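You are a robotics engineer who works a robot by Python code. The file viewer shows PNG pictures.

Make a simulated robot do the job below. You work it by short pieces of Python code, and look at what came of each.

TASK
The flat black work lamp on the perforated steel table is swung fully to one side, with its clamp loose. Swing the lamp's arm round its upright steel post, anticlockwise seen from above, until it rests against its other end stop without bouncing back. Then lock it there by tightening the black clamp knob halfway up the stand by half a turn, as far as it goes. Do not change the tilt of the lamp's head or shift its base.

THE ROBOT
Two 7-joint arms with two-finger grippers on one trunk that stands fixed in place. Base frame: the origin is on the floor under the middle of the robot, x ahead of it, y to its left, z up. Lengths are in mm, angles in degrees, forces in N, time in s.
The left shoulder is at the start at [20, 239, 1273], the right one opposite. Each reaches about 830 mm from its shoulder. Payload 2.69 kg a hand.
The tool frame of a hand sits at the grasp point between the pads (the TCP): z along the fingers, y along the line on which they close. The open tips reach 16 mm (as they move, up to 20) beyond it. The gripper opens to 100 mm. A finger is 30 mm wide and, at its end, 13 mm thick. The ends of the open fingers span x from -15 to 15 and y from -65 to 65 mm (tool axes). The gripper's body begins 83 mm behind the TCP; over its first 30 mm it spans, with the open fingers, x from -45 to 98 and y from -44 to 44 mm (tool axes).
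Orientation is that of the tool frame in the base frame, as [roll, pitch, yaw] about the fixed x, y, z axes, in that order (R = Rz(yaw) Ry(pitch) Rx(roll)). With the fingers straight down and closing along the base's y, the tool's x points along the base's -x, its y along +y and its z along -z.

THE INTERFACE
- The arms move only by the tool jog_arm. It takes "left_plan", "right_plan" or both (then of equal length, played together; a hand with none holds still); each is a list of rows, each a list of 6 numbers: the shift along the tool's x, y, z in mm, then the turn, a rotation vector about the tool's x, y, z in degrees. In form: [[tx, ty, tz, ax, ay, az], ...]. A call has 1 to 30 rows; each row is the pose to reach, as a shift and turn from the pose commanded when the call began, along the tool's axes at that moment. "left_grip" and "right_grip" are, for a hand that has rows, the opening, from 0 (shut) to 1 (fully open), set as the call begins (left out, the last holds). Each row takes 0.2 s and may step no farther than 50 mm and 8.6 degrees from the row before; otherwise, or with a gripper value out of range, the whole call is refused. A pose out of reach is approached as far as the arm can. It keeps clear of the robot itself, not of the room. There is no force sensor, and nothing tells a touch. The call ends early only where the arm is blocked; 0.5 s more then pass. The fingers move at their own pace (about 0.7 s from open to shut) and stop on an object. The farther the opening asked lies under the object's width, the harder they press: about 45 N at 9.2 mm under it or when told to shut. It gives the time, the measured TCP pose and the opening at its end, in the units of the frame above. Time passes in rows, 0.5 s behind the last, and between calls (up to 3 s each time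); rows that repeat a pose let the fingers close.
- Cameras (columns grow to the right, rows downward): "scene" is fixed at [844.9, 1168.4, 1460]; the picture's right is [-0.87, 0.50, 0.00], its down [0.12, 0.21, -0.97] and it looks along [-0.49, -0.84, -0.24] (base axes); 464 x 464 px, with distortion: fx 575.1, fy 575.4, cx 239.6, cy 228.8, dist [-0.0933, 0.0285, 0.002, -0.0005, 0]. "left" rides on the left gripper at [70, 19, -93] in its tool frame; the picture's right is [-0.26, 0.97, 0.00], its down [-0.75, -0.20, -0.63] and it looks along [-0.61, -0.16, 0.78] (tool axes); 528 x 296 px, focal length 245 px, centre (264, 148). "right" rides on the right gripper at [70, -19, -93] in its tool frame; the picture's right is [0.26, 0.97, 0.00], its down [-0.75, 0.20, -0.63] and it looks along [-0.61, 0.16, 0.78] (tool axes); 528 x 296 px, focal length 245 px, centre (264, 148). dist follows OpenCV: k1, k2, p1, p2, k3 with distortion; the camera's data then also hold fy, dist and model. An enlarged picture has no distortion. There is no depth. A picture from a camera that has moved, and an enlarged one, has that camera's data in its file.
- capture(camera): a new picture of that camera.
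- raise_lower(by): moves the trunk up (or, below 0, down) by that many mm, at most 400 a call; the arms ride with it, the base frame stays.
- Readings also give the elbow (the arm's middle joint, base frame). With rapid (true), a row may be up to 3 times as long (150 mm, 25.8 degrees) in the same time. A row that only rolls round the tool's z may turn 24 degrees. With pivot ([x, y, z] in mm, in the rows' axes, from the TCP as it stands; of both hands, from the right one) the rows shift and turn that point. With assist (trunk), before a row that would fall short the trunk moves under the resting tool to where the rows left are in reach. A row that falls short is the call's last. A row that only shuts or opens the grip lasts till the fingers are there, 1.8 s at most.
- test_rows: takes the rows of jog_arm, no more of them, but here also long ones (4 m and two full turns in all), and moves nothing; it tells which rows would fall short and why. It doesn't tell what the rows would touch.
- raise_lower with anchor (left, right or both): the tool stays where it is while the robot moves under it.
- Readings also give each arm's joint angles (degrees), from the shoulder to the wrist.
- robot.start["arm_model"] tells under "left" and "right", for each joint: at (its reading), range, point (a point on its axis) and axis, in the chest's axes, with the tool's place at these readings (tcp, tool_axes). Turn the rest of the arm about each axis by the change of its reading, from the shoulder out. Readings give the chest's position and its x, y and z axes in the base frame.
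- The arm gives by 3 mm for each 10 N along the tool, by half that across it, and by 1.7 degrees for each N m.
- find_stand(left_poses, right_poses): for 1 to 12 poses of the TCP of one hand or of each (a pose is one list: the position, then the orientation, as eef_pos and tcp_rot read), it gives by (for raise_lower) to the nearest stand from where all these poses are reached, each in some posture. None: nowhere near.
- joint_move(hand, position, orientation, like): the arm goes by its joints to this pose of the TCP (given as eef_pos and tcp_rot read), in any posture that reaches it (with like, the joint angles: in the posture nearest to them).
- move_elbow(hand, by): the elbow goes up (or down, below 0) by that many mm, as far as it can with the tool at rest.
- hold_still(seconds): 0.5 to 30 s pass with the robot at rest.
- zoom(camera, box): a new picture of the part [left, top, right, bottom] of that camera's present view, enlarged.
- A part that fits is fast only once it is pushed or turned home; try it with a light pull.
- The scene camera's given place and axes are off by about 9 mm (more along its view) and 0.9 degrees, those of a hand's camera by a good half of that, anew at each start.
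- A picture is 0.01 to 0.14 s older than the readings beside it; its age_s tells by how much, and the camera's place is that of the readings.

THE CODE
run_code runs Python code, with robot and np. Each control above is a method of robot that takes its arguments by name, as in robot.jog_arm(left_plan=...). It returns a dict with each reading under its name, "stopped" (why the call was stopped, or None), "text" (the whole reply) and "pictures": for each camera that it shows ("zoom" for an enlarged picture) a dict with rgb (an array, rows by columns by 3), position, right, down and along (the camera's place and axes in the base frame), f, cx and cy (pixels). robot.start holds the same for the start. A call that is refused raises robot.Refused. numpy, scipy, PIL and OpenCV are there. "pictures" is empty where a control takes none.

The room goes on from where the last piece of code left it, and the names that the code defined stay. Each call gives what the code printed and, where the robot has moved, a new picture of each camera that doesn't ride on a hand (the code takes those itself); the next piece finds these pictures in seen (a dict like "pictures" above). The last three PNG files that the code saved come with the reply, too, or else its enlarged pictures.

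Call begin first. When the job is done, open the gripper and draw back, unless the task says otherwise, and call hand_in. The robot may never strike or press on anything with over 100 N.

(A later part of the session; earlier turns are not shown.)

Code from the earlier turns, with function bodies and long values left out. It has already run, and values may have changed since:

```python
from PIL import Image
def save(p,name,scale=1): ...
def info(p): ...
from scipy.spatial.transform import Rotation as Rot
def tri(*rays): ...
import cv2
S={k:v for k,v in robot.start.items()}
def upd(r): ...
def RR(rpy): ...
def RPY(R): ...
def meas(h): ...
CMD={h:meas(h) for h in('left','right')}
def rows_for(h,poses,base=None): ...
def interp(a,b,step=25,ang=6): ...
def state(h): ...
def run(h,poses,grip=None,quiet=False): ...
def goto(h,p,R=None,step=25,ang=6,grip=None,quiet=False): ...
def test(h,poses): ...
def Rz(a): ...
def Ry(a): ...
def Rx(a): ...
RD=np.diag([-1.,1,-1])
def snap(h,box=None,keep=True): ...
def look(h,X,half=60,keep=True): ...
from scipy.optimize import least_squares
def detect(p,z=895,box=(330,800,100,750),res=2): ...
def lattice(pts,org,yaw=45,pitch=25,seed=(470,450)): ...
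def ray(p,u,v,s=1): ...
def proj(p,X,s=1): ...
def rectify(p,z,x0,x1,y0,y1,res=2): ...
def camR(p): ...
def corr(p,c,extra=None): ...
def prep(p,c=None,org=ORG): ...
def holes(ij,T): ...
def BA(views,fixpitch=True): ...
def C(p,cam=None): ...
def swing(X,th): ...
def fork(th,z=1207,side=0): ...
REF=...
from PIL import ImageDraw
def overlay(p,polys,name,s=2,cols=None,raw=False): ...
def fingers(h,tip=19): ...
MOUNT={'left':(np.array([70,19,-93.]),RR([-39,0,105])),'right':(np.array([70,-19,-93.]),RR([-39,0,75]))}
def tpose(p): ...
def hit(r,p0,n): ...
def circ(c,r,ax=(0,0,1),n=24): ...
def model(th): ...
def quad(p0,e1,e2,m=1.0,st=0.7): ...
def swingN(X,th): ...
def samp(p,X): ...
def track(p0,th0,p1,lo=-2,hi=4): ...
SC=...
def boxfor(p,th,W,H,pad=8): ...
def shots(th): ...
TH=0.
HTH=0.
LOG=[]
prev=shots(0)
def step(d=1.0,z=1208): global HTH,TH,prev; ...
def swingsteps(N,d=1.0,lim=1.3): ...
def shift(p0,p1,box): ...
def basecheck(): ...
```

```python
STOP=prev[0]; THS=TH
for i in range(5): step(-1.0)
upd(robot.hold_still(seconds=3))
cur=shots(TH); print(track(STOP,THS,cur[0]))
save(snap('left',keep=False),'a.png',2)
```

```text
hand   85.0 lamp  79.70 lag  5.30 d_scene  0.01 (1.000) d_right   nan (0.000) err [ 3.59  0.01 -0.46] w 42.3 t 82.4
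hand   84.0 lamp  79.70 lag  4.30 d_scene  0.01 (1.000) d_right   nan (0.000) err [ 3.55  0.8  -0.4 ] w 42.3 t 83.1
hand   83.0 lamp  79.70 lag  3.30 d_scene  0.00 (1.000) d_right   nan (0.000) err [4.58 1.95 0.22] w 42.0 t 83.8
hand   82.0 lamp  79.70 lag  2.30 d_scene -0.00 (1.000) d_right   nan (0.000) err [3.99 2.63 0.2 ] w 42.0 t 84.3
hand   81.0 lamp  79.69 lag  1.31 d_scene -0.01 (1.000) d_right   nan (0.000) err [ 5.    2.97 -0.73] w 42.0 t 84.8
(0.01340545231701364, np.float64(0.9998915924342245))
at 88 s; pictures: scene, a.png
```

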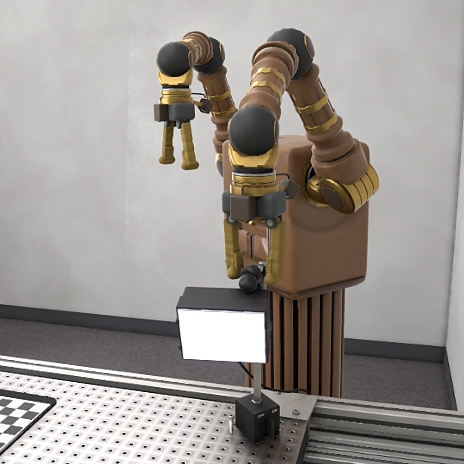

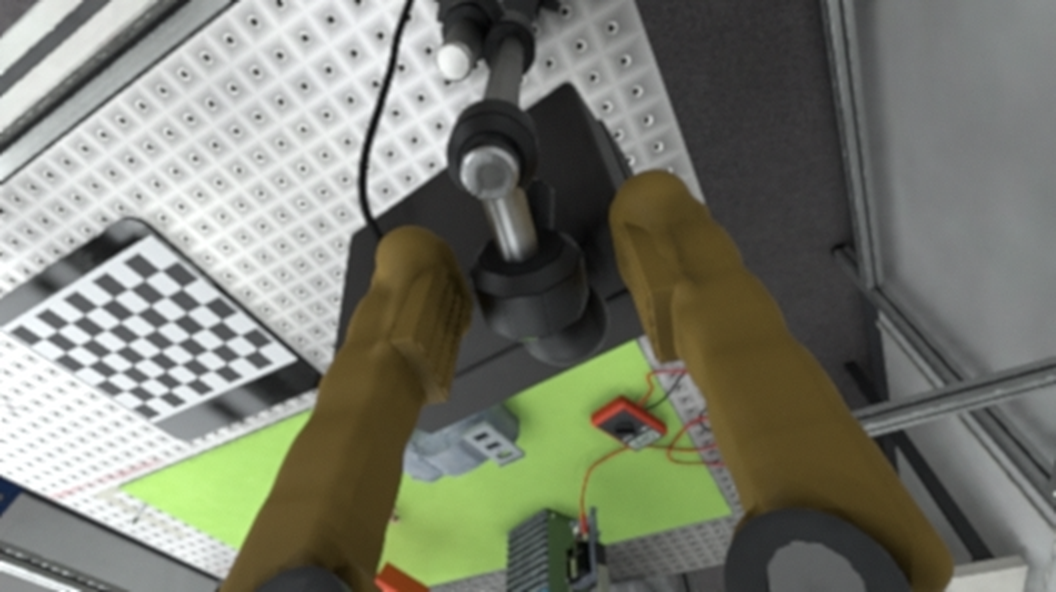

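```python
THF=80.0
KD=149.5+THF
kdir=Rz(KD)[:,0]
KEND=swing((371.5,460.3,1083.3),THF); print(KEND,kdir)
def kR(roll):
    z=-kdir; x=np.array([0,0,1.]); y=np.cross(z,x)
    return np.array([x,y,z]).T@Rz(roll)
def P6(p,R): return [float(v) for v in list(p)+list(RPY(R))]
for h in('right','left'):
    for rolls in([0,60,120,180],[-180,-120,-60,0]):
        r=robot.find_stand(**{h+'_poses':[P6(KEND,kR(a)) for a in rolls]+[P6(KEND+80*kdir,kR(rolls[0]))]}); print(h,rolls,r['text'])
for r0 in(0,180):
    print(r0); test('right',[(KEND+120*kdir+[0,-100,100],kR(r0+0.1)),(KEND+80*kdir,kR(r0)),(KEND,kR(r0))]+[(KEND,kR(r0+a)) for a in(45,90,135,180)])
print(S['chest position'],S['trunk travel left (down, up)'])
```

```text
[ 363.32539793  414.84211138 1083.3       ] [-0.64944805 -0.76040597  0.        ]
code24:12: UserWarning: Gimbal lock detected. Setting third angle to zero since it is not possible to uniquely determine all angles.
  r=robot.find_stand(**{h+'_poses':[P6(KEND,kR(a)) for a in rolls]+[P6(KEND+80*kdir,kR(rolls[0]))]}); print(h,rolls,r['text'])
right [0, 60, 120, 180] by: None
right [-180, -120, -60, 0] by: None
left [0, 60, 120, 180] by: 0.0
left [-180, -120, -60, 0] by: 0.0
0
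right hand would fall short: row 1, 2, 3, 4, 5, 6, 7 (row 1: the arm would meet the robot's body; short by 37.0 mm and 23.0 degrees; no clear posture reaches the last pose from here; with assist the robot looks for a place from which the rows are in reach)
180
right hand would fall short: row 1, 2, 3, 4, 5, 6, 7 (row 1: the arm would meet the robot's body; short by 71.0 mm and 31.0 degrees; no clear posture reaches the last pose from here; with assist the robot looks for a place from which the rows are in reach)
[21.6, 0.5, 1273.9] [-500.0, 190.0]
at 88 s; pictures: scene
```

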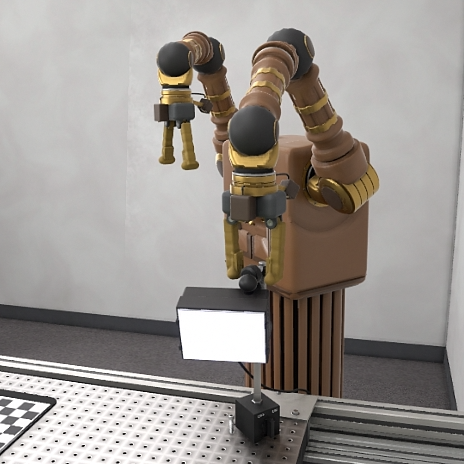

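```python
def lampcheck():
    cur=snap('scene',boxfor(SC,79.68,464,464),keep=False); d,c=track(STOP,THS,cur,lo=-8,hi=3); print('lamp vs stop: %.2f deg (ncc %.4f)'%(d,c)); return d
run('left',[fork(t,1208) for t in(80,79,78,77,77)])
lampcheck()
goto('left',*fork(77,1235),step=4)
goto('left',*fork(77,1310),step=15)
lampcheck()
save(snap('left',keep=False),'a.png',2)
```

```text
left t 88.9 pos [ 422.5  466.9 1208.6] err [-5.7  0.4  0.6] roterr [-0.    0.22 -0.  ] w 42.0 q [150.1, 3.8, -39.0, 94.1, 18.6, -60.4, -18.2] elb [199.7, 279.4, 1538.7] stopped None
lamp vs stop: 0.02 deg (ncc 0.9999)
left t 90.8 pos [ 423.2  468.  1233. ] err [-5.   1.5 -2. ] roterr [-0.    0.22 -0.1 ] w 42.0 q [151.7, 3.3, -39.8, 91.7, 17.6, -64.4, -17.4] elb [193.2, 277.3, 1547.6] stopped None
left t 93.0 pos [ 424.3  466.1 1308.2] err [-3.9 -0.4 -1.8] roterr [-0.09  0.18 -0.1 ] w 42.0 q [155.4, 2.5, -41.2, 82.2, 15.1, -77.1, -15.0] elb [174.7, 270.2, 1554.4] stopped None
lamp vs stop: 0.02 deg (ncc 0.9999)
at 93 s; pictures: scene, a.png
```

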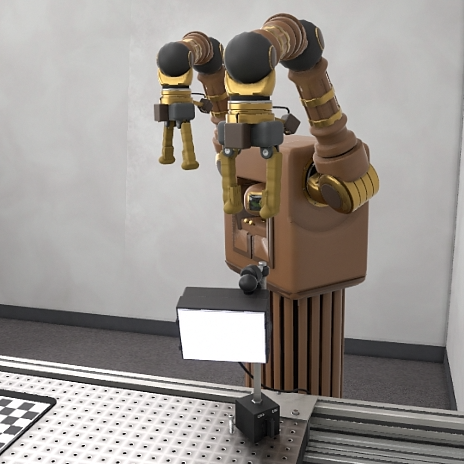

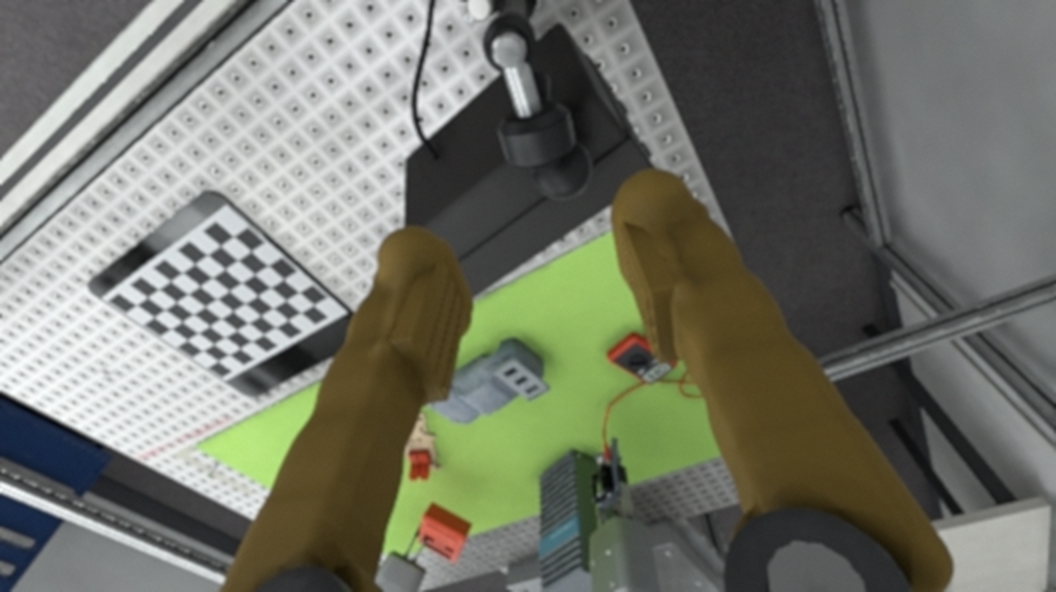

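```python
import warnings; warnings.filterwarnings('ignore')
def resync(h):
    P,R=meas(h); P2,R2=tpose(snap(h,keep=False))
    CMD[h]=((P+2*P2)/3,Rot.from_matrix([R,R2]).mean().as_matrix())
resync('left')
AM=robot.start['arm_model']
def FK(h,q,dz=0):
    m=AM[h]; R=np.eye(3); t=np.zeros(3); pts=[]
    for i in range(7):
        a=np.array(m['axis'][i]); a=a/np.linalg.norm(a); p=np.array(m['point'][i])
        pts.append(R@p+t)
        Ri=Rot.from_rotvec(a*np.radians(q[i]-m['at'][i])).as_matrix()
        t=t+R@(p-Ri@p); R=R@Ri
    Cx=np.array(S['chest axes']).T; c=np.array(S['chest position'])+[0,0,dz]
    return Cx@(R@np.array(m['tcp'])+t)+c, Cx@R@np.array(m['tool_axes']).T, [Cx@p+c for p in pts]
p,R,pts=FK('left',S['left_joint angles']); print(p,CMD['left'][0],Rot.from_matrix(R@CMD['left'][1].T).as_rotvec(degrees=True),pts[3])
def IK(h,P,Rt,q0,dz=0,w=0.02):
    rg=np.array(AM[h]['range'])
    def f(q):
        p,R,_=FK(h,q,dz); return np.r_[p-P,3*Rot.from_matrix(R@Rt.T).as_rotvec(degrees=True),w*(q-q0)]
    s=least_squares(f,np.clip(q0,rg[:,0]+.1,rg[:,1]-.1),bounds=(rg[:,0],rg[:,1])); return s.x,np.linalg.norm(s.fun[:6])
rng=np.random.default_rng(0)
for dz in(0,150,-200):
    print('dz',dz); sols=[]
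    for k in range(30):
        rg=np.array(AM['left']['range']); q,e=IK('left',KEND,kR(90),rng.uniform(rg[:,0],rg[:,1]),dz,0.002)
        if e<1: sols.append(q)
    for q in sorted(sols,key=lambda q:q[0]): print(np.round(q),np.round(FK('left',q,dz)[2][3]))
```

```text
[ 401.14888426  467.05699991 1316.88402151] [ 424.70233238  466.21133691 1309.44067699] [ 0.05472234 -0.9990157   0.00550899] [ 173.64092173  272.74103238 1557.2125892 ]
dz 0
[ -1.  54. 147. 137. -50. 104.  -7.] [  40.  490. 1070.]
[ -1.  54. 147. 137. -50. 104.  -7.] [  40.  490. 1070.]
[ -1.  54. 147. 137. -50. 104.  -7.] [  40.  490. 1070.]
[ -1.  54. 147. 137. -50. 104.  -7.] [  40.  490. 1070.]
[ 19.  64. 122. 137. -41. 115.   5.] [  88.  519. 1126.]
[ 19.  64. 122. 137. -41. 115.   5.] [  88.  519. 1126.]
[ 19.  64. 122. 137. -41. 115.   5.] [  88.  519. 1126.]
[ 19.  64. 122. 137. -41. 115.   5.] [  88.  519. 1126.]
[ 19.  64. 122. 137. -41. 115.   5.] [  88.  519. 1126.]
[ 19.  64. 122. 137. -41. 115.   5.] [  88.  519. 1126.]
[ 20.  64. 122. 137. -41. 115.   5.] [  88.  519. 1126.]
[ 107.  -23.  -17.  137. -122.  -83.  -54.] [ 315.  121. 1335.]
[107. -23. -17. 137.  58.  83. 126.] [ 315.  121. 1335.]
[107. -23. -17. 137.  58.  83. 126.] [ 315.  121. 1335.]
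[ 112.   15.    3.  137. -139. -115.  -80.] [ 321.  320. 1362.]
[ 112.   14.    3.  137. -139. -115.  -80.] [ 321.  317. 1362.]
[167. 147. -13. 137. -58.  84. -21.] [ -15.  409. 1001.]
[170. 138. -20. 137. -55.  92. -16.] [   4.  446. 1026.]
dz 150
[  12.   53.  115.  111.  131. -107. -158.] [  76.  479. 1215.]
[  30.   55.   92.  111.  141. -115. -149.] [ 124.  487. 1245.]
[  30.   55.   92.  111.  141. -115. -149.] [ 124.  487. 1245.]
[  30.   55.   92.  111.  141. -115. -149.] [ 124.  487. 1245.]
[ 30.  55.  92. 111. -39. 115.  31.] [ 124.  487. 1245.]
[ 30.  55.  92. 111. -39. 115.  31.] [ 124.  487. 1245.]
[  79.  -23.  -23.  111. -111.  -82.  -54.] [ 310.  124. 1338.]
[ 79. -23. -23. 111.  69.  82. 126.] [ 310.  124. 1338.]
[  84.   14.    7.  111. -141. -115.  -78.] [ 328.  313. 1361.]
[ 84.   8.   3. 111.  45. 111. 107.] [ 334.  283. 1363.]
[166. 147. -25. 111. -69.  82.   8.] [ -23.  404. 1149.]
[166. 147. -25. 111. -69.  82.   8.] [ -23.  404. 1149.]
[ 166.  146.  -26.  111.  112.  -83. -172.] [ -19.  409. 1151.]
[ 170.  141.  -33.  111.  115.  -89. -169.] [-1.000e+00  4.310e+02  1.164e+03]
[170. 141. -33. 111. -65.  89.  11.] [-1.000e+00  4.310e+02  1.164e+03]
[170. 141. -33. 111. -65.  89.  11.] [-1.000e+00  4.310e+02  1.164e+03]
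dz -200
at 93 s; pictures: none, as the robot has not moved
```

```python
r=upd(robot.raise_lower(by=150)); print(r['text'])
resync('left'); resync('right')
PRE=KEND+70*kdir
path=[(np.array([330,370,1400.]),Rz(49.5)@RD),(np.array([320,365,1330.]),Rz(49.5)@Ry(-45)@RD),(PRE+[0,0,100],kR(180)),(PRE,kR(180)),(KEND,kR(180))]+[(KEND,kR(180+a)) for a in(45,90,135,185)]
test('left',path)
path2=path[:2]+[(PRE+[0,0,160],kR(180)),(PRE+[0,0,160],kR(90)),(PRE+[0,0,160],kR(0)),(PRE,kR(0)),(KEND,kR(0))]+[(KEND,kR(a)) for a in(45,90,135,185)]
test('left',path2)
```

```text
time: 96.0
left_eef_pos: [424.7, 466.2, 1457.2]
left_tcp_rot: [180.0, -0.2, -152.6]
left_width: 42.0
left_joint angles: [155.4, 2.1, -41.9, 82.5, 15.7, -77.3, -15.7]
left_elbow: [175.7, 268.0, 1704.0]
right_eef_pos: [360.7, 61.9, 1480.4]
right_tcp_rot: [-179.7, 0.0, 179.9]
right_width: 100.2
right_joint angles: [160.7, -8.5, 50.1, 81.2, -10.5, -79.6, 51.7]
right_elbow: [144.4, -169.6, 1716.0]
trunk travel left (down, up): [-650.0, 40.0]
chest position: [24.4, 0.9, 1421.9]
chest axes: [[0.9999, 0.0, -0.0173], [0.0, 1.0, -0.0001], [0.0173, 0.0001, 0.9999]]
left hand would fall short: row 2, 3, 4, 5, 6, 7 (row 2: joint 4 at its end (1 is at the shoulder); short by 18.0 mm and 12.0 degrees; another posture of the arm reaches the last pose; with assist the robot looks for a place from which the rows are in reach)
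left hand would fall short: row 2, 3, 4, 5, 8, 9, 10, 11 (row 2: joint 4 at its end (1 is at the shoulder); short by 18.0 mm and 12.0 degrees; another posture of the arm reaches the last pose; with assist the robot looks for a place from which the rows are in reach)
at 96 s; pictures: scene
```

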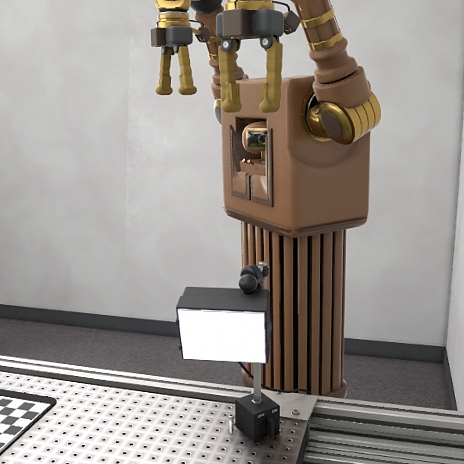

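```python
PRE=KEND+80*kdir
def pr(a): return Rz(49.5)@Ry(-a)@RD
path=[(np.array([320,340,1400.]),pr(0)),(np.array([315,345,1250.]),pr(0)),(PRE+[0,0,20],pr(10)),(PRE+[0,0,10],pr(45)),(PRE,kR(180)),(KEND,kR(180))]+[(KEND,kR(180+a)) for a in(45,90,135,185)]
test('left',path)
path2=path[:5]+[(PRE,kR(90)),(PRE,kR(0)),(KEND,kR(0))]+[(KEND,kR(a)) for a in(45,90,135,185)]
test('left',path2)
# own IK continuation
q=np.array(S['left_joint angles']); cur=CMD['left']
for tgt in path:
    for P,R in interp(cur,tgt,30,10): q,e=IK('left',P-[23,0,-6],R,q,0,0.05)
    cur=tgt; print(np.round(q),round(e,1),np.round(FK('left',q)[2][3]))
```

```text
every row is in reach
every row is in reach
[168. -23. -39. 123.  28. -64.  -1.] 0.0 [ 108.  133. 1716.]
[154. -10. -30. 135.  41. -33. -11.] 0.0 [ 186.  199. 1699.]
[134.  23. -10. 137.  39.  20. -12.] 0.0 [ 255.  369. 1607.]
[110.  15.   6. 144.  34.  79.  13.] 1.3 [ 326.  321. 1501.]
[ 79.  -7.   3. 120.  65. 115.  34.] 0.0 [ 331.  199. 1332.]
[ 83.  -3.  -5. 116.  55. 105.  29.] 0.0 [ 339.  228. 1356.]
[ 82. -11. -11. 116.  61.  98. -11.] 0.0 [ 334.  186. 1351.]
[ 81. -17. -17. 116.  65.  91. -53.] 0.0 [ 324.  153. 1343.]
[ 79. -23. -21. 116.  69.  86. -96.] 0.0 [ 313.  125. 1335.]
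[  78.  -23.  -22.  116.   69.   85. -145.] 0.0 [ 312.  124. 1335.]
at 96 s; pictures: scene
```

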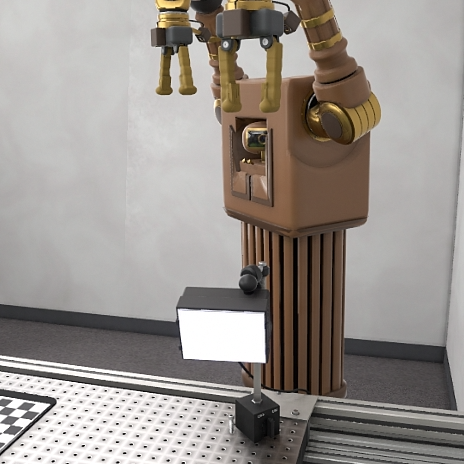

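```python
def campose(h,c,target,up=(0,0,-1)):
    al=np.array(target,float)-c; al/=np.linalg.norm(al)
    dn=-np.array(up,float); dn=dn-al*(dn@al); dn/=np.linalg.norm(dn); rt=np.cross(dn,al)
    Rc=np.array([rt,dn,al]).T; t,M=MOUNT[h]; R=Rc@M.T
    return np.array(c,float)-R@t,R
KC=KEND-8*kdir
Pr,Rr=campose('right',np.array([540,20,1260.]),KC+[0,0,20]); print(Pr,RPY(Rr),Rr[:,2])
test('right',[(np.array([480,20,1400.]),Rz(45)@RD),(Pr,Rr)])
```

```text
[ 496.43085628  121.26830091 1218.08984675] [171.07991177  30.05709566 -84.24260565] [-0.20391169  0.47675435 -0.85505866]
every row is in reach
at 96 s; pictures: scene
```

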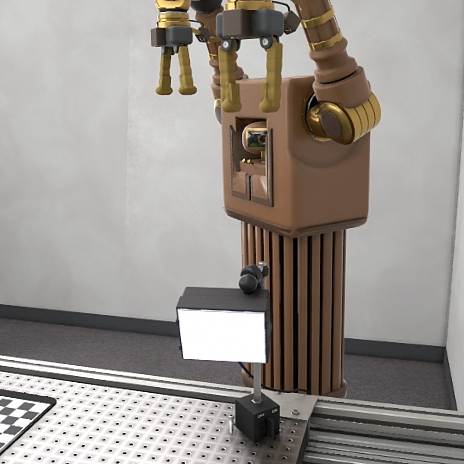

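```python
goto('right',np.array([480,20,1400.]),Rz(45)@RD)
goto('right',Pr,Rr,step=20)
f,zz=look('right',KC,30,keep=False); RK0=zz
overlay(f,model(80),'a.png',2,cols=['red']); overlay(zz,model(80)[-2:],'b.png',2,cols=['red'])
lampcheck()
```

```text
right t 98.9 pos [ 478.3   18.4 1401.7] err [-1.7 -1.6  1.7] roterr [ 0.28 -0.    0.  ] w 100.2 q [139.2, -3.7, 48.7, 72.0, -28.5, -77.0, 3.6] elb [241.8, -196.4, 1650.9] stopped None
right t 101.9 pos [ 493.5  119.1 1219.6] err [-2.9 -2.2  1.5] roterr [ 0.04  0.07 -0.02] w 100.2 q [103.2, -0.9, 62.7, 64.3, -35.3, -56.5, -53.7] elb [337.0, -208.9, 1483.5] stopped None
lamp vs stop: 0.01 deg (ncc 0.9999)
at 102 s; pictures: scene, a.png, b.png
```

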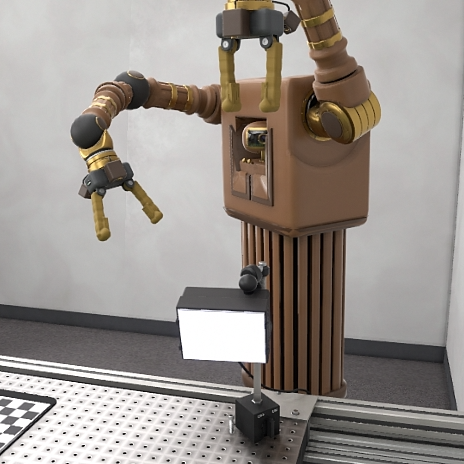

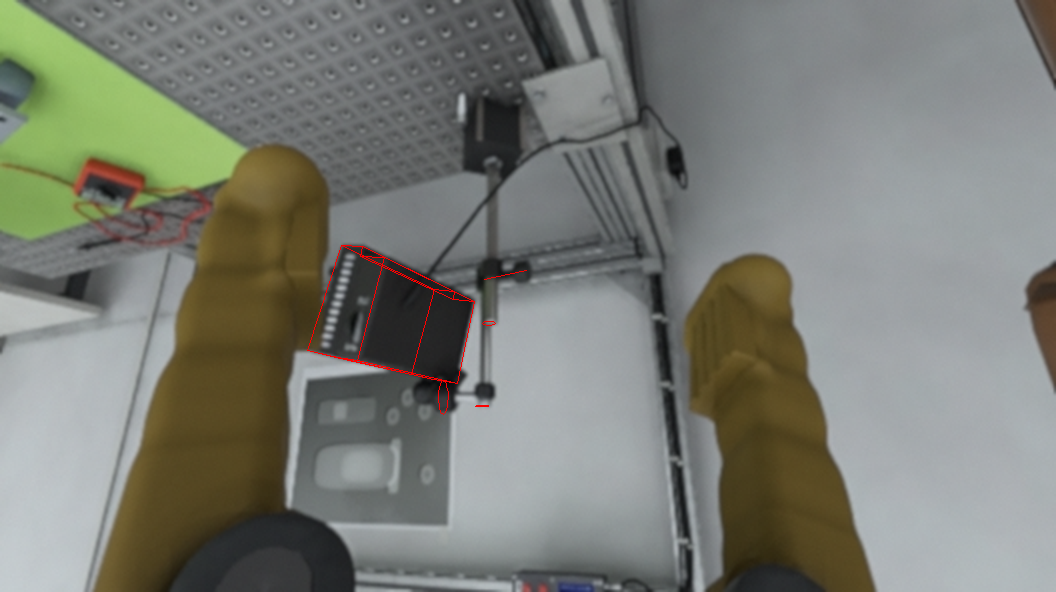

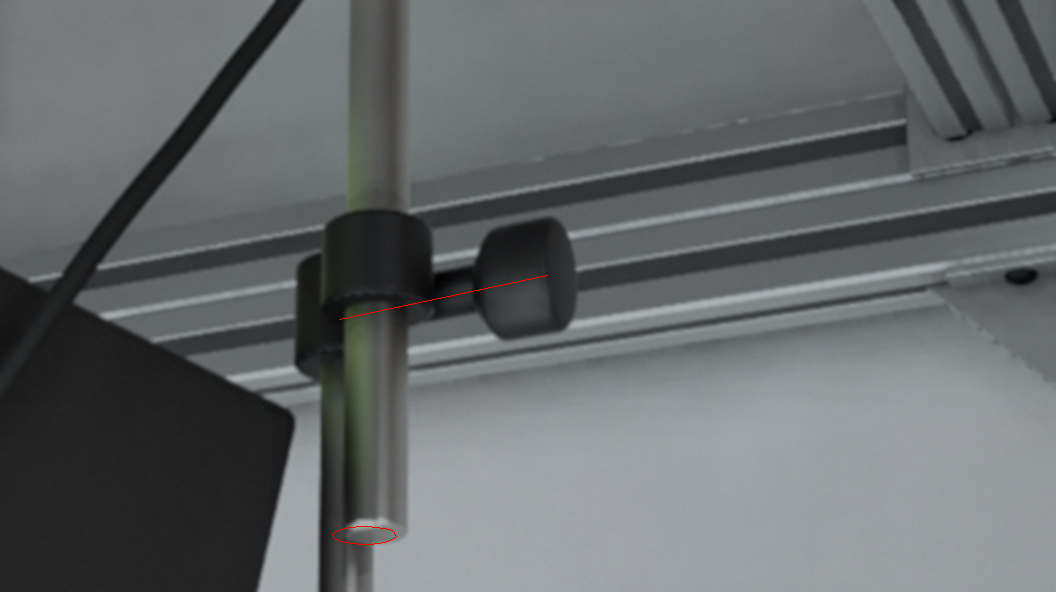

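```python
goto('left',*path[0]); goto('left',*path[1]); goto('left',*path[2],step=20)
save(snap('scene',keep=False),'c.png',1)
goto('left',*path[3],ang=4); 
lampcheck()
save(snap('right',keep=False),'a.png',2)
```

```text
left t 104.6 pos [ 319.6  338.9 1396.7] err [-0.4 -1.1 -3.3] roterr [ 0.09 -0.21 -0.1 ] w 42.0 q [168.7, -22.3, -38.1, 124.4, 28.5, -62.4, -1.1] elb [101.4, 133.7, 1718.0] stopped None
left t 107.4 pos [ 315.9  345.9 1248.3] err [ 0.9  0.9 -1.7] roterr [-0.09  0.21 -0.1 ] w 42.0 q [154.2, -8.7, -29.4, 135.0, 40.5, -31.3, -10.5] elb [183.3, 203.8, 1703.0] stopped None
left t 110.2 pos [ 312.4  354.  1104.4] err [ 1.  -0.   1.1] roterr [-0.14 -0.01 -0.02] w 42.0 q [134.2, 24.4, -9.0, 136.7, 39.9, 21.4, -14.5] elb [250.9, 375.6, 1606.6] stopped None
left t 112.7 pos [ 311.3  354.9 1094.6] err [-0.1  0.9  1.3] roterr [-0.06  0.24  0.14] w 42.0 q [109.7, 17.9, 6.7, 143.4, 33.3, 80.6, 10.9] elb [321.6, 338.1, 1500.4] stopped None
lamp vs stop: 0.02 deg (ncc 0.9999)
at 113 s; pictures: scene, c.png, a.png
```

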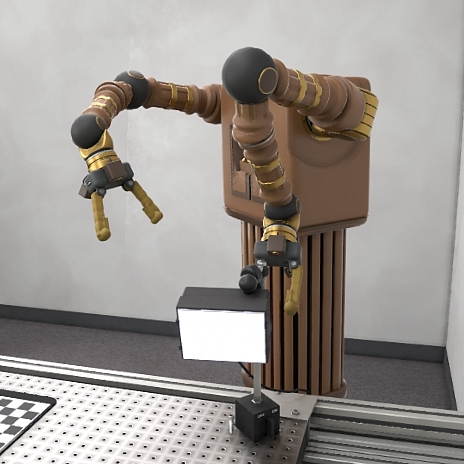

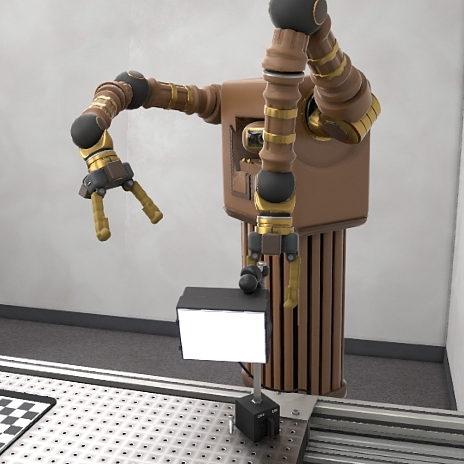

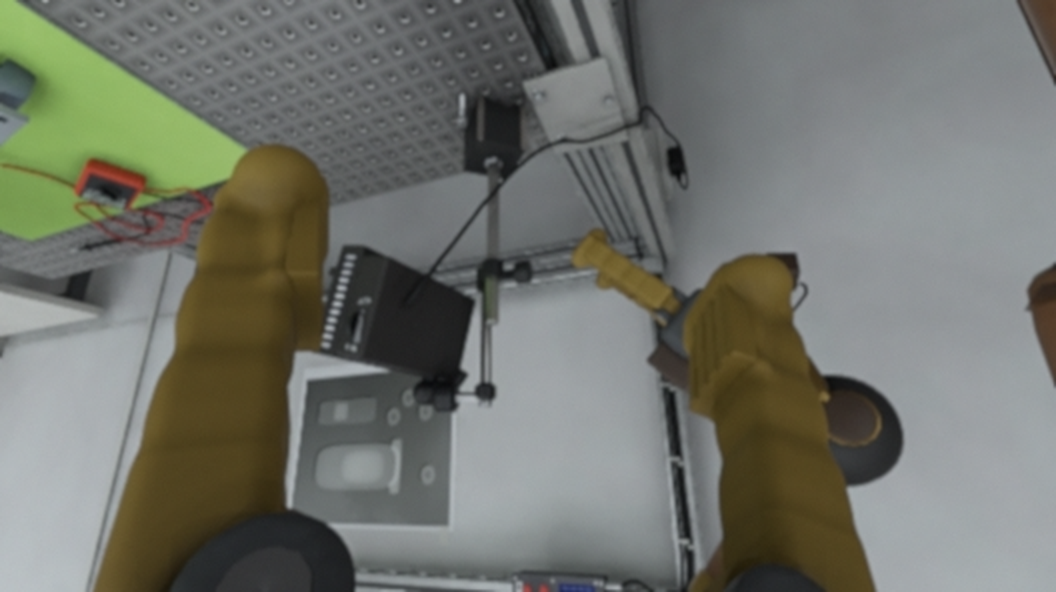

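```python
KV=[]
f,zz=look('left',KC,40,keep=False); KV.append(zz); overlay(zz,model(80)[-2:],'c.png',2,cols=['red'])
goto('left',*path[4],ang=4)
upd(robot.hold_still(seconds=0.5))
f,zz=look('left',KC,40,keep=False); KV.append(zz)
overlay(f,model(80),'a.png',2,cols=['red']); overlay(zz,model(80)[-2:],'b.png',2,cols=['red'])
```

```text
left t 116.0 pos [ 310.9  354.6 1083.6] err [-0.5  0.6  0.3] roterr [ 0.05 -0.09 -0.2 ] w 42.0 q [78.8, -7.6, 2.5, 118.9, 65.4, 114.3, 34.6] elb [327.2, 196.5, 1331.3] stopped None
at 117 s; pictures: scene, c.png, a.png, b.png
```

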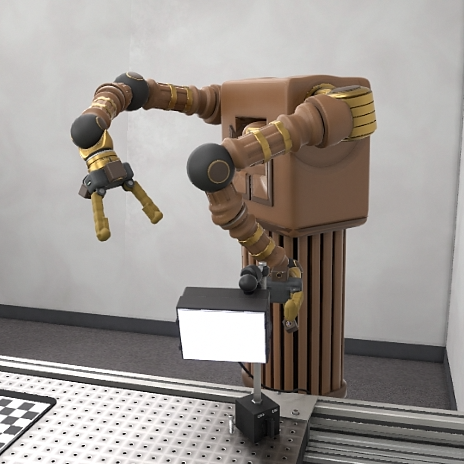

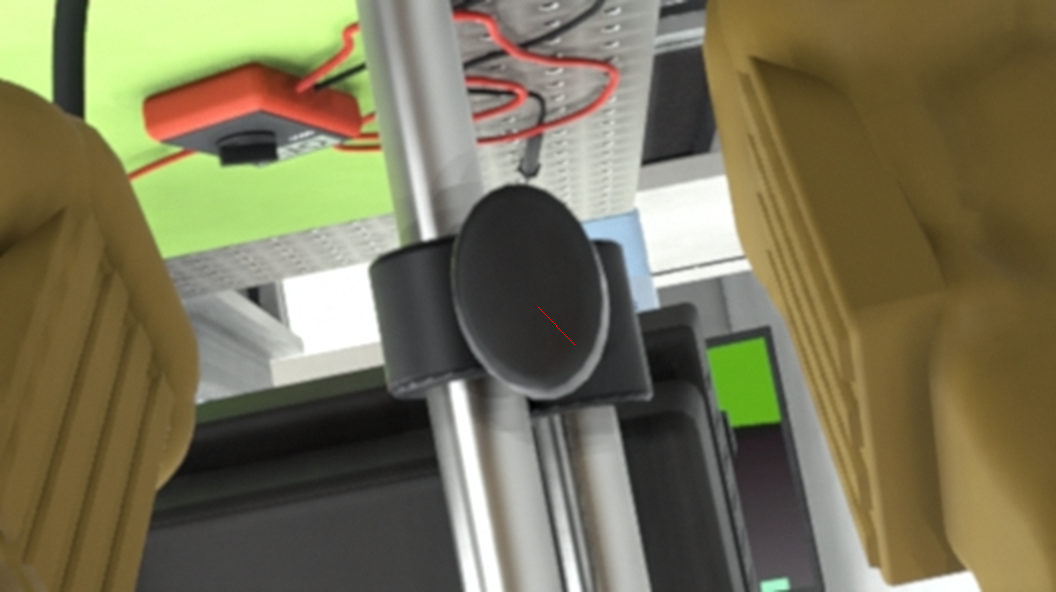

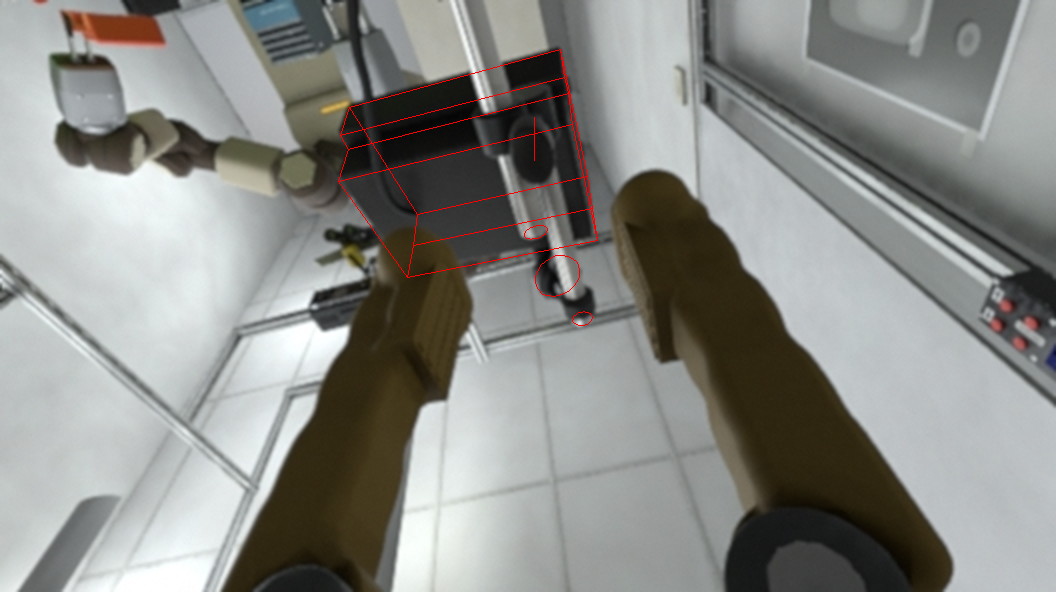

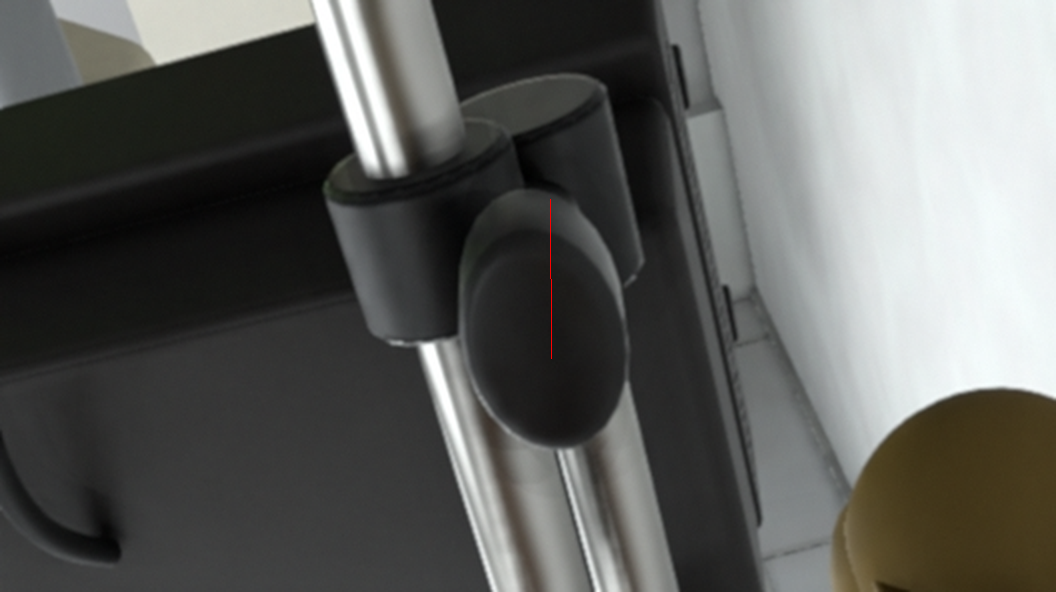

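```python
kside=np.cross([0,0,1.],kdir)   # anticlockwise tangent; right-hand side seen from the gripper
print(kside)
def rectk(p,P0,half=22,res=10,gain=True):
    a=np.arange(-half,half,1/res)+0.5/res
    U,V=np.meshgrid(a,a)
    X=P0+U[...,None]*kside+V[...,None]*np.array([0,0,-1.])
    uv=proj(C(p),X).astype(np.float32)
    im=cv2.remap(p['rgb'].astype(np.uint8),uv[...,0],uv[...,1],cv2.INTER_CUBIC)
    if gain: im=(255*np.clip(im/130.,0,1)**0.8).astype(np.uint8)
    return im
def drawk(im,ang=0,half=22,res=10,txt=''):
    im=Image.fromarray(im); d=ImageDraw.Draw(im); c=half*res-0.5
    t=np.linspace(0,2*np.pi,61); u=7.85*np.cos(t); v=11.6*np.sin(t); a=np.radians(ang)
    for x,y in zip(u*np.cos(a)-v*np.sin(a),u*np.sin(a)+v*np.cos(a)): d.point((c+res*x,c+res*y),fill='red'); d.point((c+res*x+1,c+res*y),fill='red')
    d.line([c-10,c,c+10,c],fill='red'); d.line([c,c-10,c,c+10],fill='red'); d.text((4,4),txt,fill='yellow')
    return np.array(im)
def kshot():
    P,R=CMD['left']; t,M=MOUNT['left']; Rc=R@M
    q=dict(position=P+R@t,right=Rc[:,0],down=Rc[:,1],along=Rc[:,2],f=245.3,cx=264,cy=148,cam='left')
    u,v=proj(C(q),KEND); h=50
    return snap('left',[u-h*528/296,max(0,v-h),u+h*528/296,max(0,v-h)+2*h],keep=False)
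P30=KEND+30*kdir
goto('left',P30,kR(180),step=8)
RV=[]
for a in(180,225,270,315,360):
    goto('left',P30,kR(a),ang=6)
    upd(robot.hold_still(seconds=0.5))
    p=kshot(); RV.append(p); P,R=tpose(p)
    print('  tcp off side/up/out',np.round([(P-P30)@kside,(P-P30)[2],(P-P30)@kdir],2))
ims=[drawk(rectk(p,KEND),txt=str(a)) for p,a in zip(KV[:1]+RV,('45deg',180,225,270,315,360))]
Image.fromarray(np.vstack([np.hstack(ims[:3]),np.hstack(ims[3:])])).save('a.png')
```

```text
[ 0.76040597 -0.64944805  0.        ]
left t 118.4 pos [ 344.3  391.6 1084.3] err [ 0.5 -0.4  1. ] roterr [ 0.05 -0.08 -0.2 ] w 42.0 q [82.1, -7.7, -5.0, 117.0, 61.2, 105.7, 33.0] elb [335.3, 194.1, 1347.8] stopped None
left t 118.6 pos [ 344.2  391.7 1084.4] err [ 0.4 -0.3  1.1] roterr [ 0.06 -0.08 -0.  ] w 42.0 q [82.1, -7.7, -5.0, 117.0, 61.2, 105.7, 33.0] elb [335.3, 194.1, 1347.8] stopped None
  tcp off side/up/out [ 0.26  2.12 -1.44]
left t 121.2 pos [ 343.6  392.7 1083.1] err [-0.2  0.7 -0.2] roterr [ 0.1  -0.21 -0.19] w 42.0 q [80.8, -14.8, -10.2, 116.6, 66.2, 98.8, -8.7] elb [324.5, 161.7, 1341.9] stopped None
  tcp off side/up/out [ 0.64 -0.3  -0.87]
left t 123.8 pos [ 344.7  390.8 1084. ] err [ 0.9 -1.2  0.7] roterr [ 0.23 -0.19  0.3 ] w 42.0 q [80.9, -13.8, -9.3, 116.0, 65.8, 99.6, -54.6] elb [327.6, 165.5, 1344.3] stopped None
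  tcp off side/up/out [1.24 0.33 0.43]
left t 126.5 pos [ 342.6  392.9 1082.8] err [-1.2  0.9 -0.5] roterr [-0.04  0.17 -0.06] w 42.0 q [80.5, -14.2, -9.9, 116.2, 65.7, 99.1, -99.2] elb [325.5, 166.2, 1344.4] stopped None
  tcp off side/up/out [-0.4   0.9   0.92]
left t 129.1 pos [ 344.1  392.5 1082.7] err [ 0.3  0.5 -0.6] roterr [ 0.13 -0.15 -0.3 ] w 42.0 q [81.0, -14.5, -9.9, 116.8, 65.9, 99.2, -143.7] elb [323.7, 160.2, 1341.7] stopped None
  tcp off side/up/out [ 0.44 -0.58 -0.16]
at 130 s; pictures: scene, a.png
```

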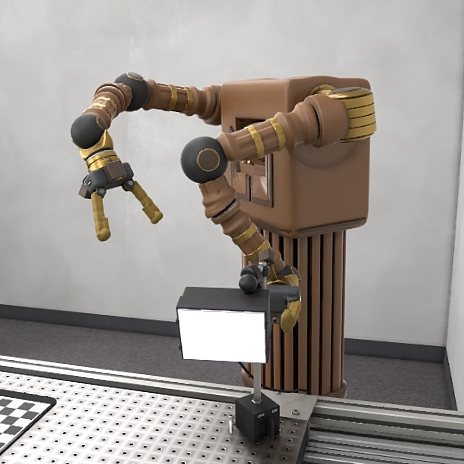

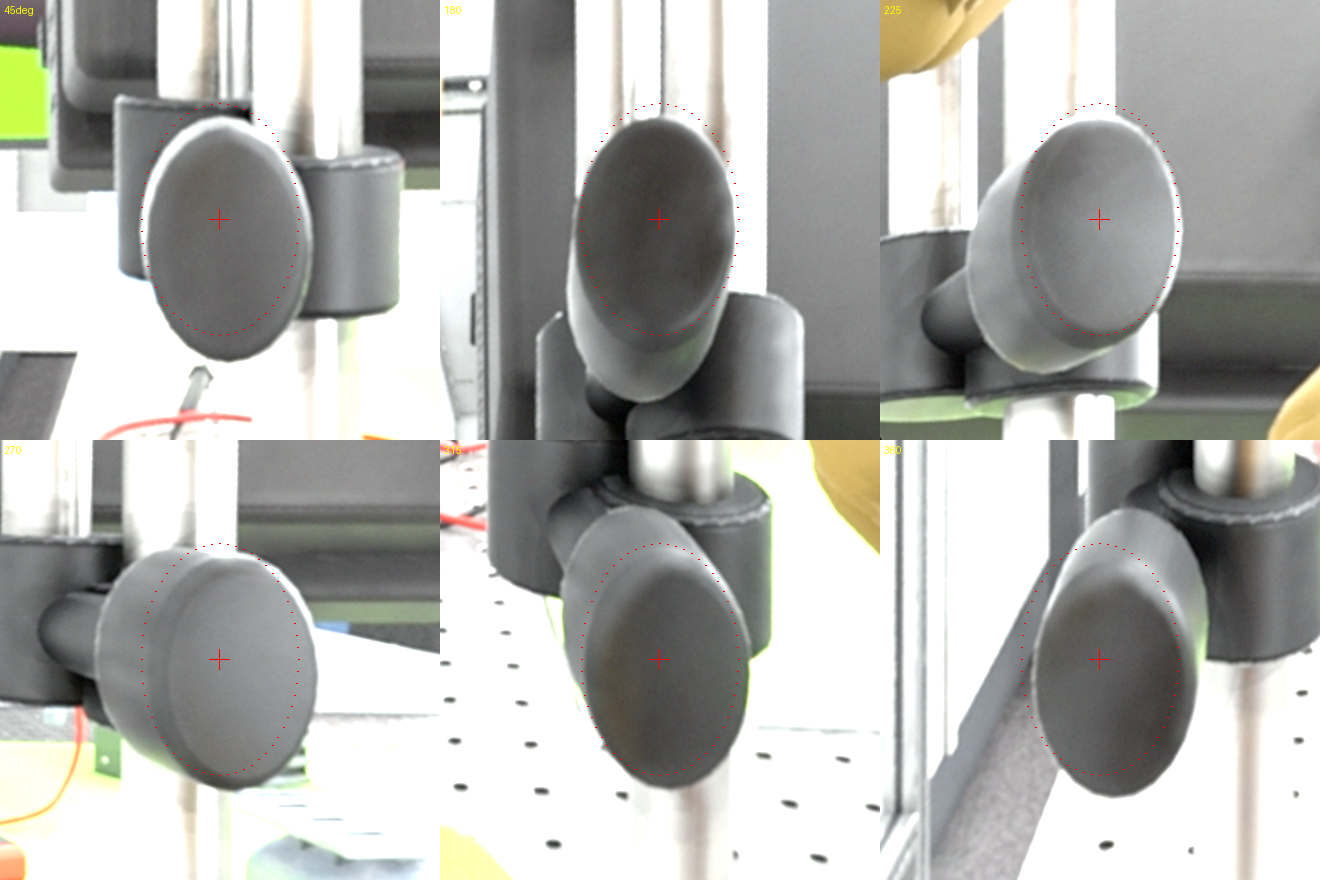

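```python
KEND0=KEND.copy()
KEND=KEND0+0.8*kside+[0,0,-1.6]+1.0*kdir
OFF=0.45*kside+np.array([0,0,0.5])-0.2*kdir
G=KEND+1.5*kdir+1.0*kside-OFF
goto('left',G+30*kdir,kR(180),ang=8,grip=0.32)
def rep():
    p=kshot(); P,R=tpose(p); P2,R2=meas('left')
    o=lambda P:np.round([(P-KEND)@kside,(P-KEND)[2],(P-KEND)@kdir],2)
    def roll(R): 
        M=kR(0).T@R; return (np.degrees(np.arctan2(M[1,0],M[0,0]))-90)%360+90
    print('  tcp-knob side/up/out',o(P),o(P2),'roll %.2f %.2f'%(roll(R),roll(R2)),'w',S['left_width'])
    return p
rep()
goto('left',G+10*kdir,step=4); rep()
goto('left',G,step=2.5); upd(robot.hold_still(seconds=0.5)); p=rep()
lampcheck()
overlay(p,fingers('left'),'a.png',2)
Image.fromarray(drawk(rectk(p,KEND))).resize((880,880)).save('b.png')
RBOX=[float(v) for v in np.r_[proj(C(snap('right',keep=False)),KC)-[45,25],proj(C(snap('right',keep=False)),KC)+[45,25]]]
save(snap('right',RBOX,keep=False),'c.png',2)
```

```text
left t 134.8 pos [ 342.2  389.4 1080.3] err [-0.9  0.3 -0.9] roterr [ 0.  0. -0.] w 32.0 q [81.4, -6.8, -3.9, 116.0, 60.7, 106.7, 32.1] elb [333.7, 199.6, 1347.6] stopped None
  tcp-knob side/up/out [ 0.33  0.29 30.85] [-0.34 -1.4  32.07] roll 179.93 180.00 w 32.0
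left t 136.1 pos [ 355.3  404.5 1080.5] err [-0.8  0.2 -0.7] roterr [ 0.1 -0.  -0.1] w 32.0 q [82.1, -5.5, -6.0, 114.6, 58.3, 104.5, 30.9] elb [333.7, 211.4, 1349.3] stopped None
  tcp-knob side/up/out [-0.1  -0.73 10.85] [-0.19 -1.2  12.08] roll 179.84 180.06 w 32.0
left t 137.3 pos [ 361.6  410.7 1081.2] err [-1.  -1.2  0. ] roterr [ 0.1  -0.01 -0.1 ] w 32.0 q [82.7, -5.1, -6.8, 113.9, 57.3, 103.4, 30.1] elb [335.7, 218.2, 1353.0] stopped None
  tcp-knob side/up/out [ 2.55 -0.7   3.31] [ 0.78 -0.5   3.36] roll 179.99 180.07 w 32.0
lamp vs stop: 0.02 deg (ncc 0.9999)
at 138 s; pictures: scene, a.png, b.png, c.png
```

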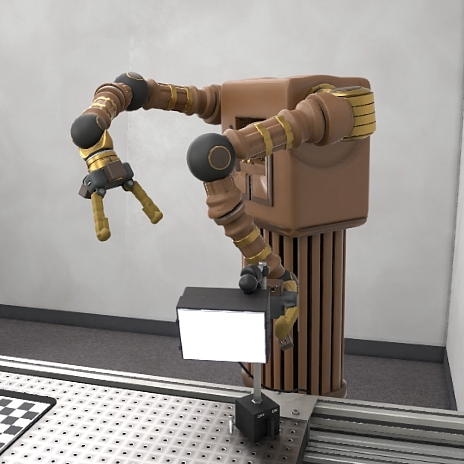

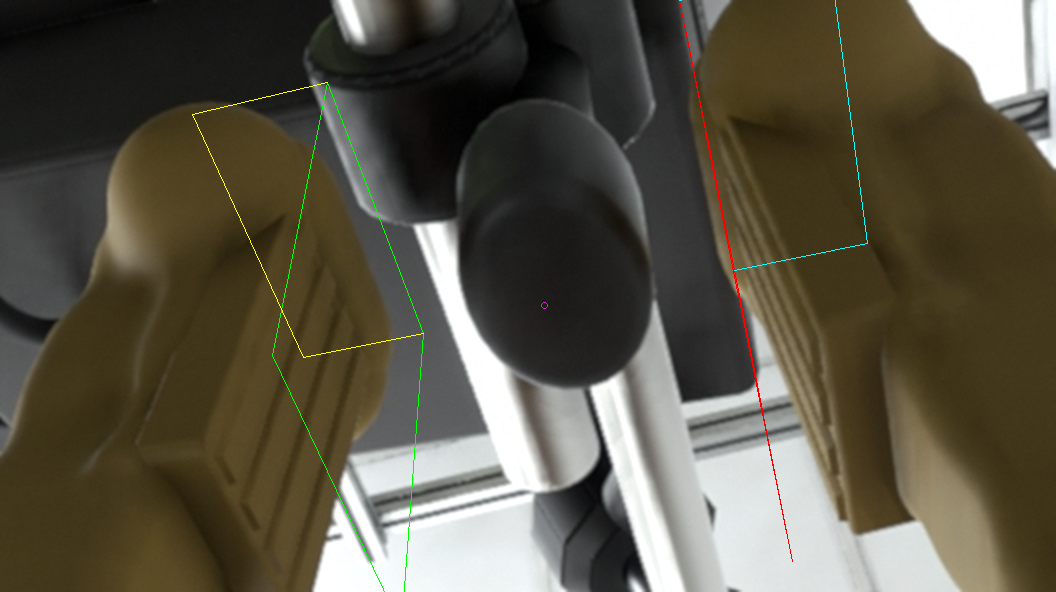

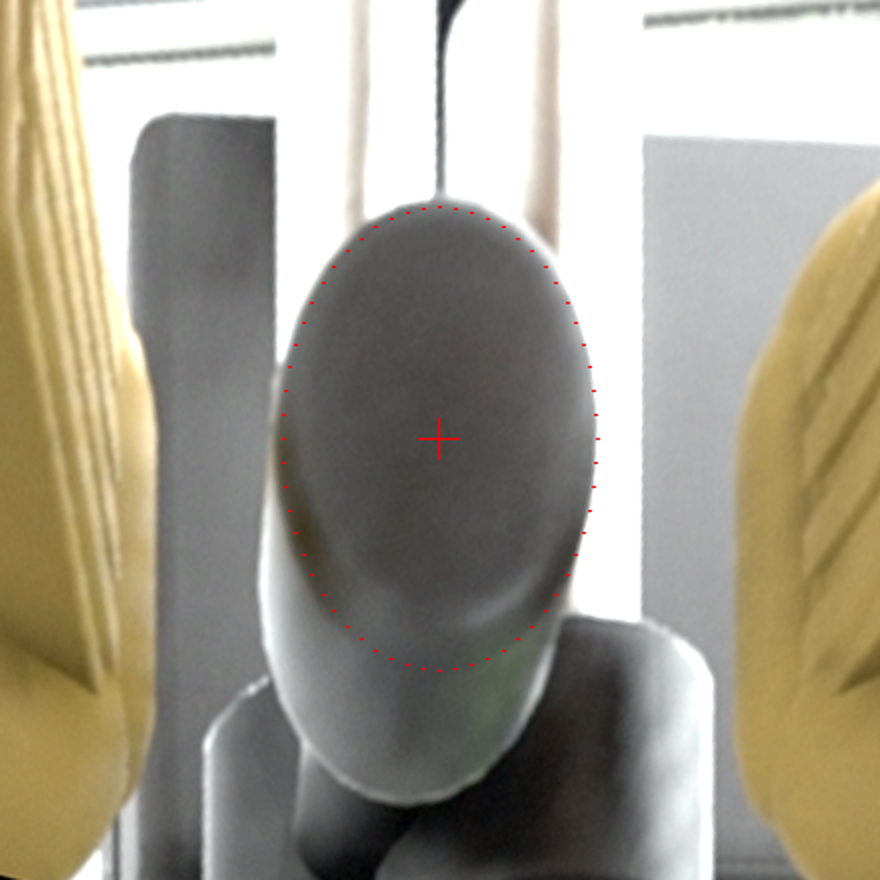

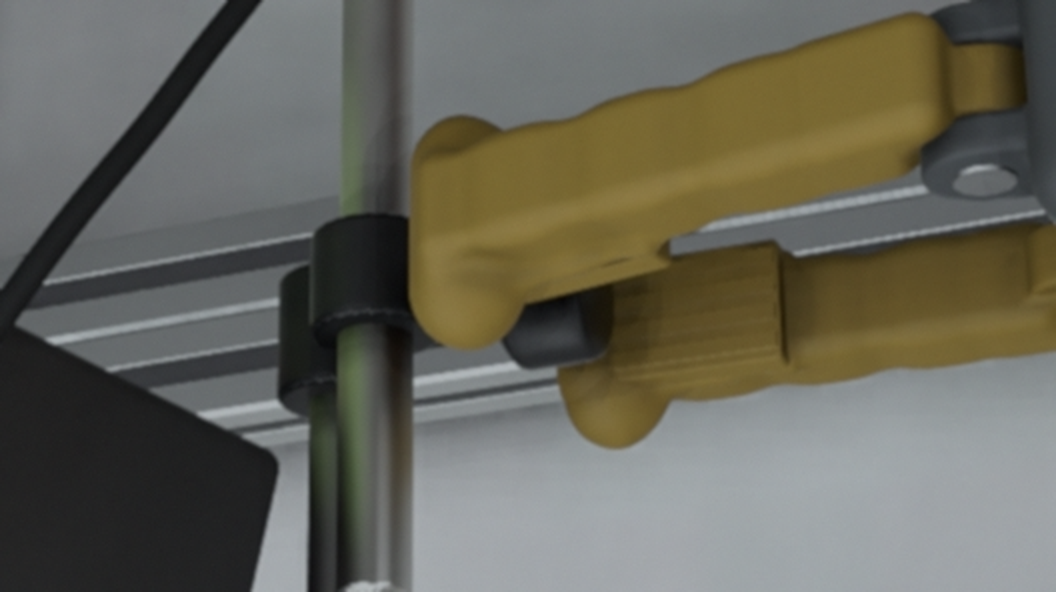

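```python
G=G-2*kdir-0.3*kside
run('left',[(G,kR(180))]*2,grip=0.22); p=rep()
im1=drawk(rectk(p,KEND),txt='22')
run('left',[(G,kR(180))]*3,grip=0.15); p=rep(); lampcheck()
im2=drawk(rectk(p,KEND),txt='15')
run('left',[(G,kR(180))]*3,grip=0.09); p=rep(); lampcheck()
im3=drawk(rectk(p,KEND),txt='9'); basecheck()
Image.fromarray(np.hstack([im1,im2,im3])).save('b.png'); save(p,'a.png',2); KP0=p
save(snap('right',RBOX,keep=False),'c.png',2)
```

```text
left t 138.4 pos [ 363.   413.  1080.2] err [-0.7 -0.6 -1. ] roterr [ 0.05  0.09 -0.2 ] w 21.6 q [82.7, -5.0, -7.0, 113.7, 57.0, 103.1, 30.0] elb [335.7, 218.2, 1353.0] stopped None
  tcp-knob side/up/out [2.35 0.45 1.69] [ 0.15 -1.5   0.61] roll 179.95 180.10 w 21.6
left t 139.4 pos [ 362.4  412.9 1079.7] err [-1.3 -0.7 -1.5] roterr [ 0.02  0.2  -0.2 ] w 16.2 q [82.7, -4.9, -7.1, 113.9, 56.9, 103.1, 30.1] elb [333.8, 215.0, 1352.8] stopped None
  tcp-knob side/up/out [0.5  0.14 1.07] [-0.24 -2.    1.08] roll 180.16 180.16 w 16.2
lamp vs stop: -0.02 deg (ncc 0.9998)
left t 140.4 pos [ 362.4  412.9 1079.7] err [-1.3 -0.7 -1.5] roterr [-0.04  0.3  -0.2 ] w 16.2 q [82.8, -4.9, -7.1, 114.0, 56.9, 103.0, 30.0] elb [333.8, 215.0, 1352.8] stopped None
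  tcp-knob side/up/out [-0.7  -1.37  0.51] [-0.24 -2.    1.08] roll 180.18 180.20 w 16.2
lamp vs stop: 0.00 deg (ncc 0.9999)
base shift mm: text ([0.054, 0.023], 0.9927) nut ([0.017, 0.027], 0.9886) left edge ([0.025, -0.015], 0.9971)
at 140 s; pictures: scene, b.png, a.png, c.png
```

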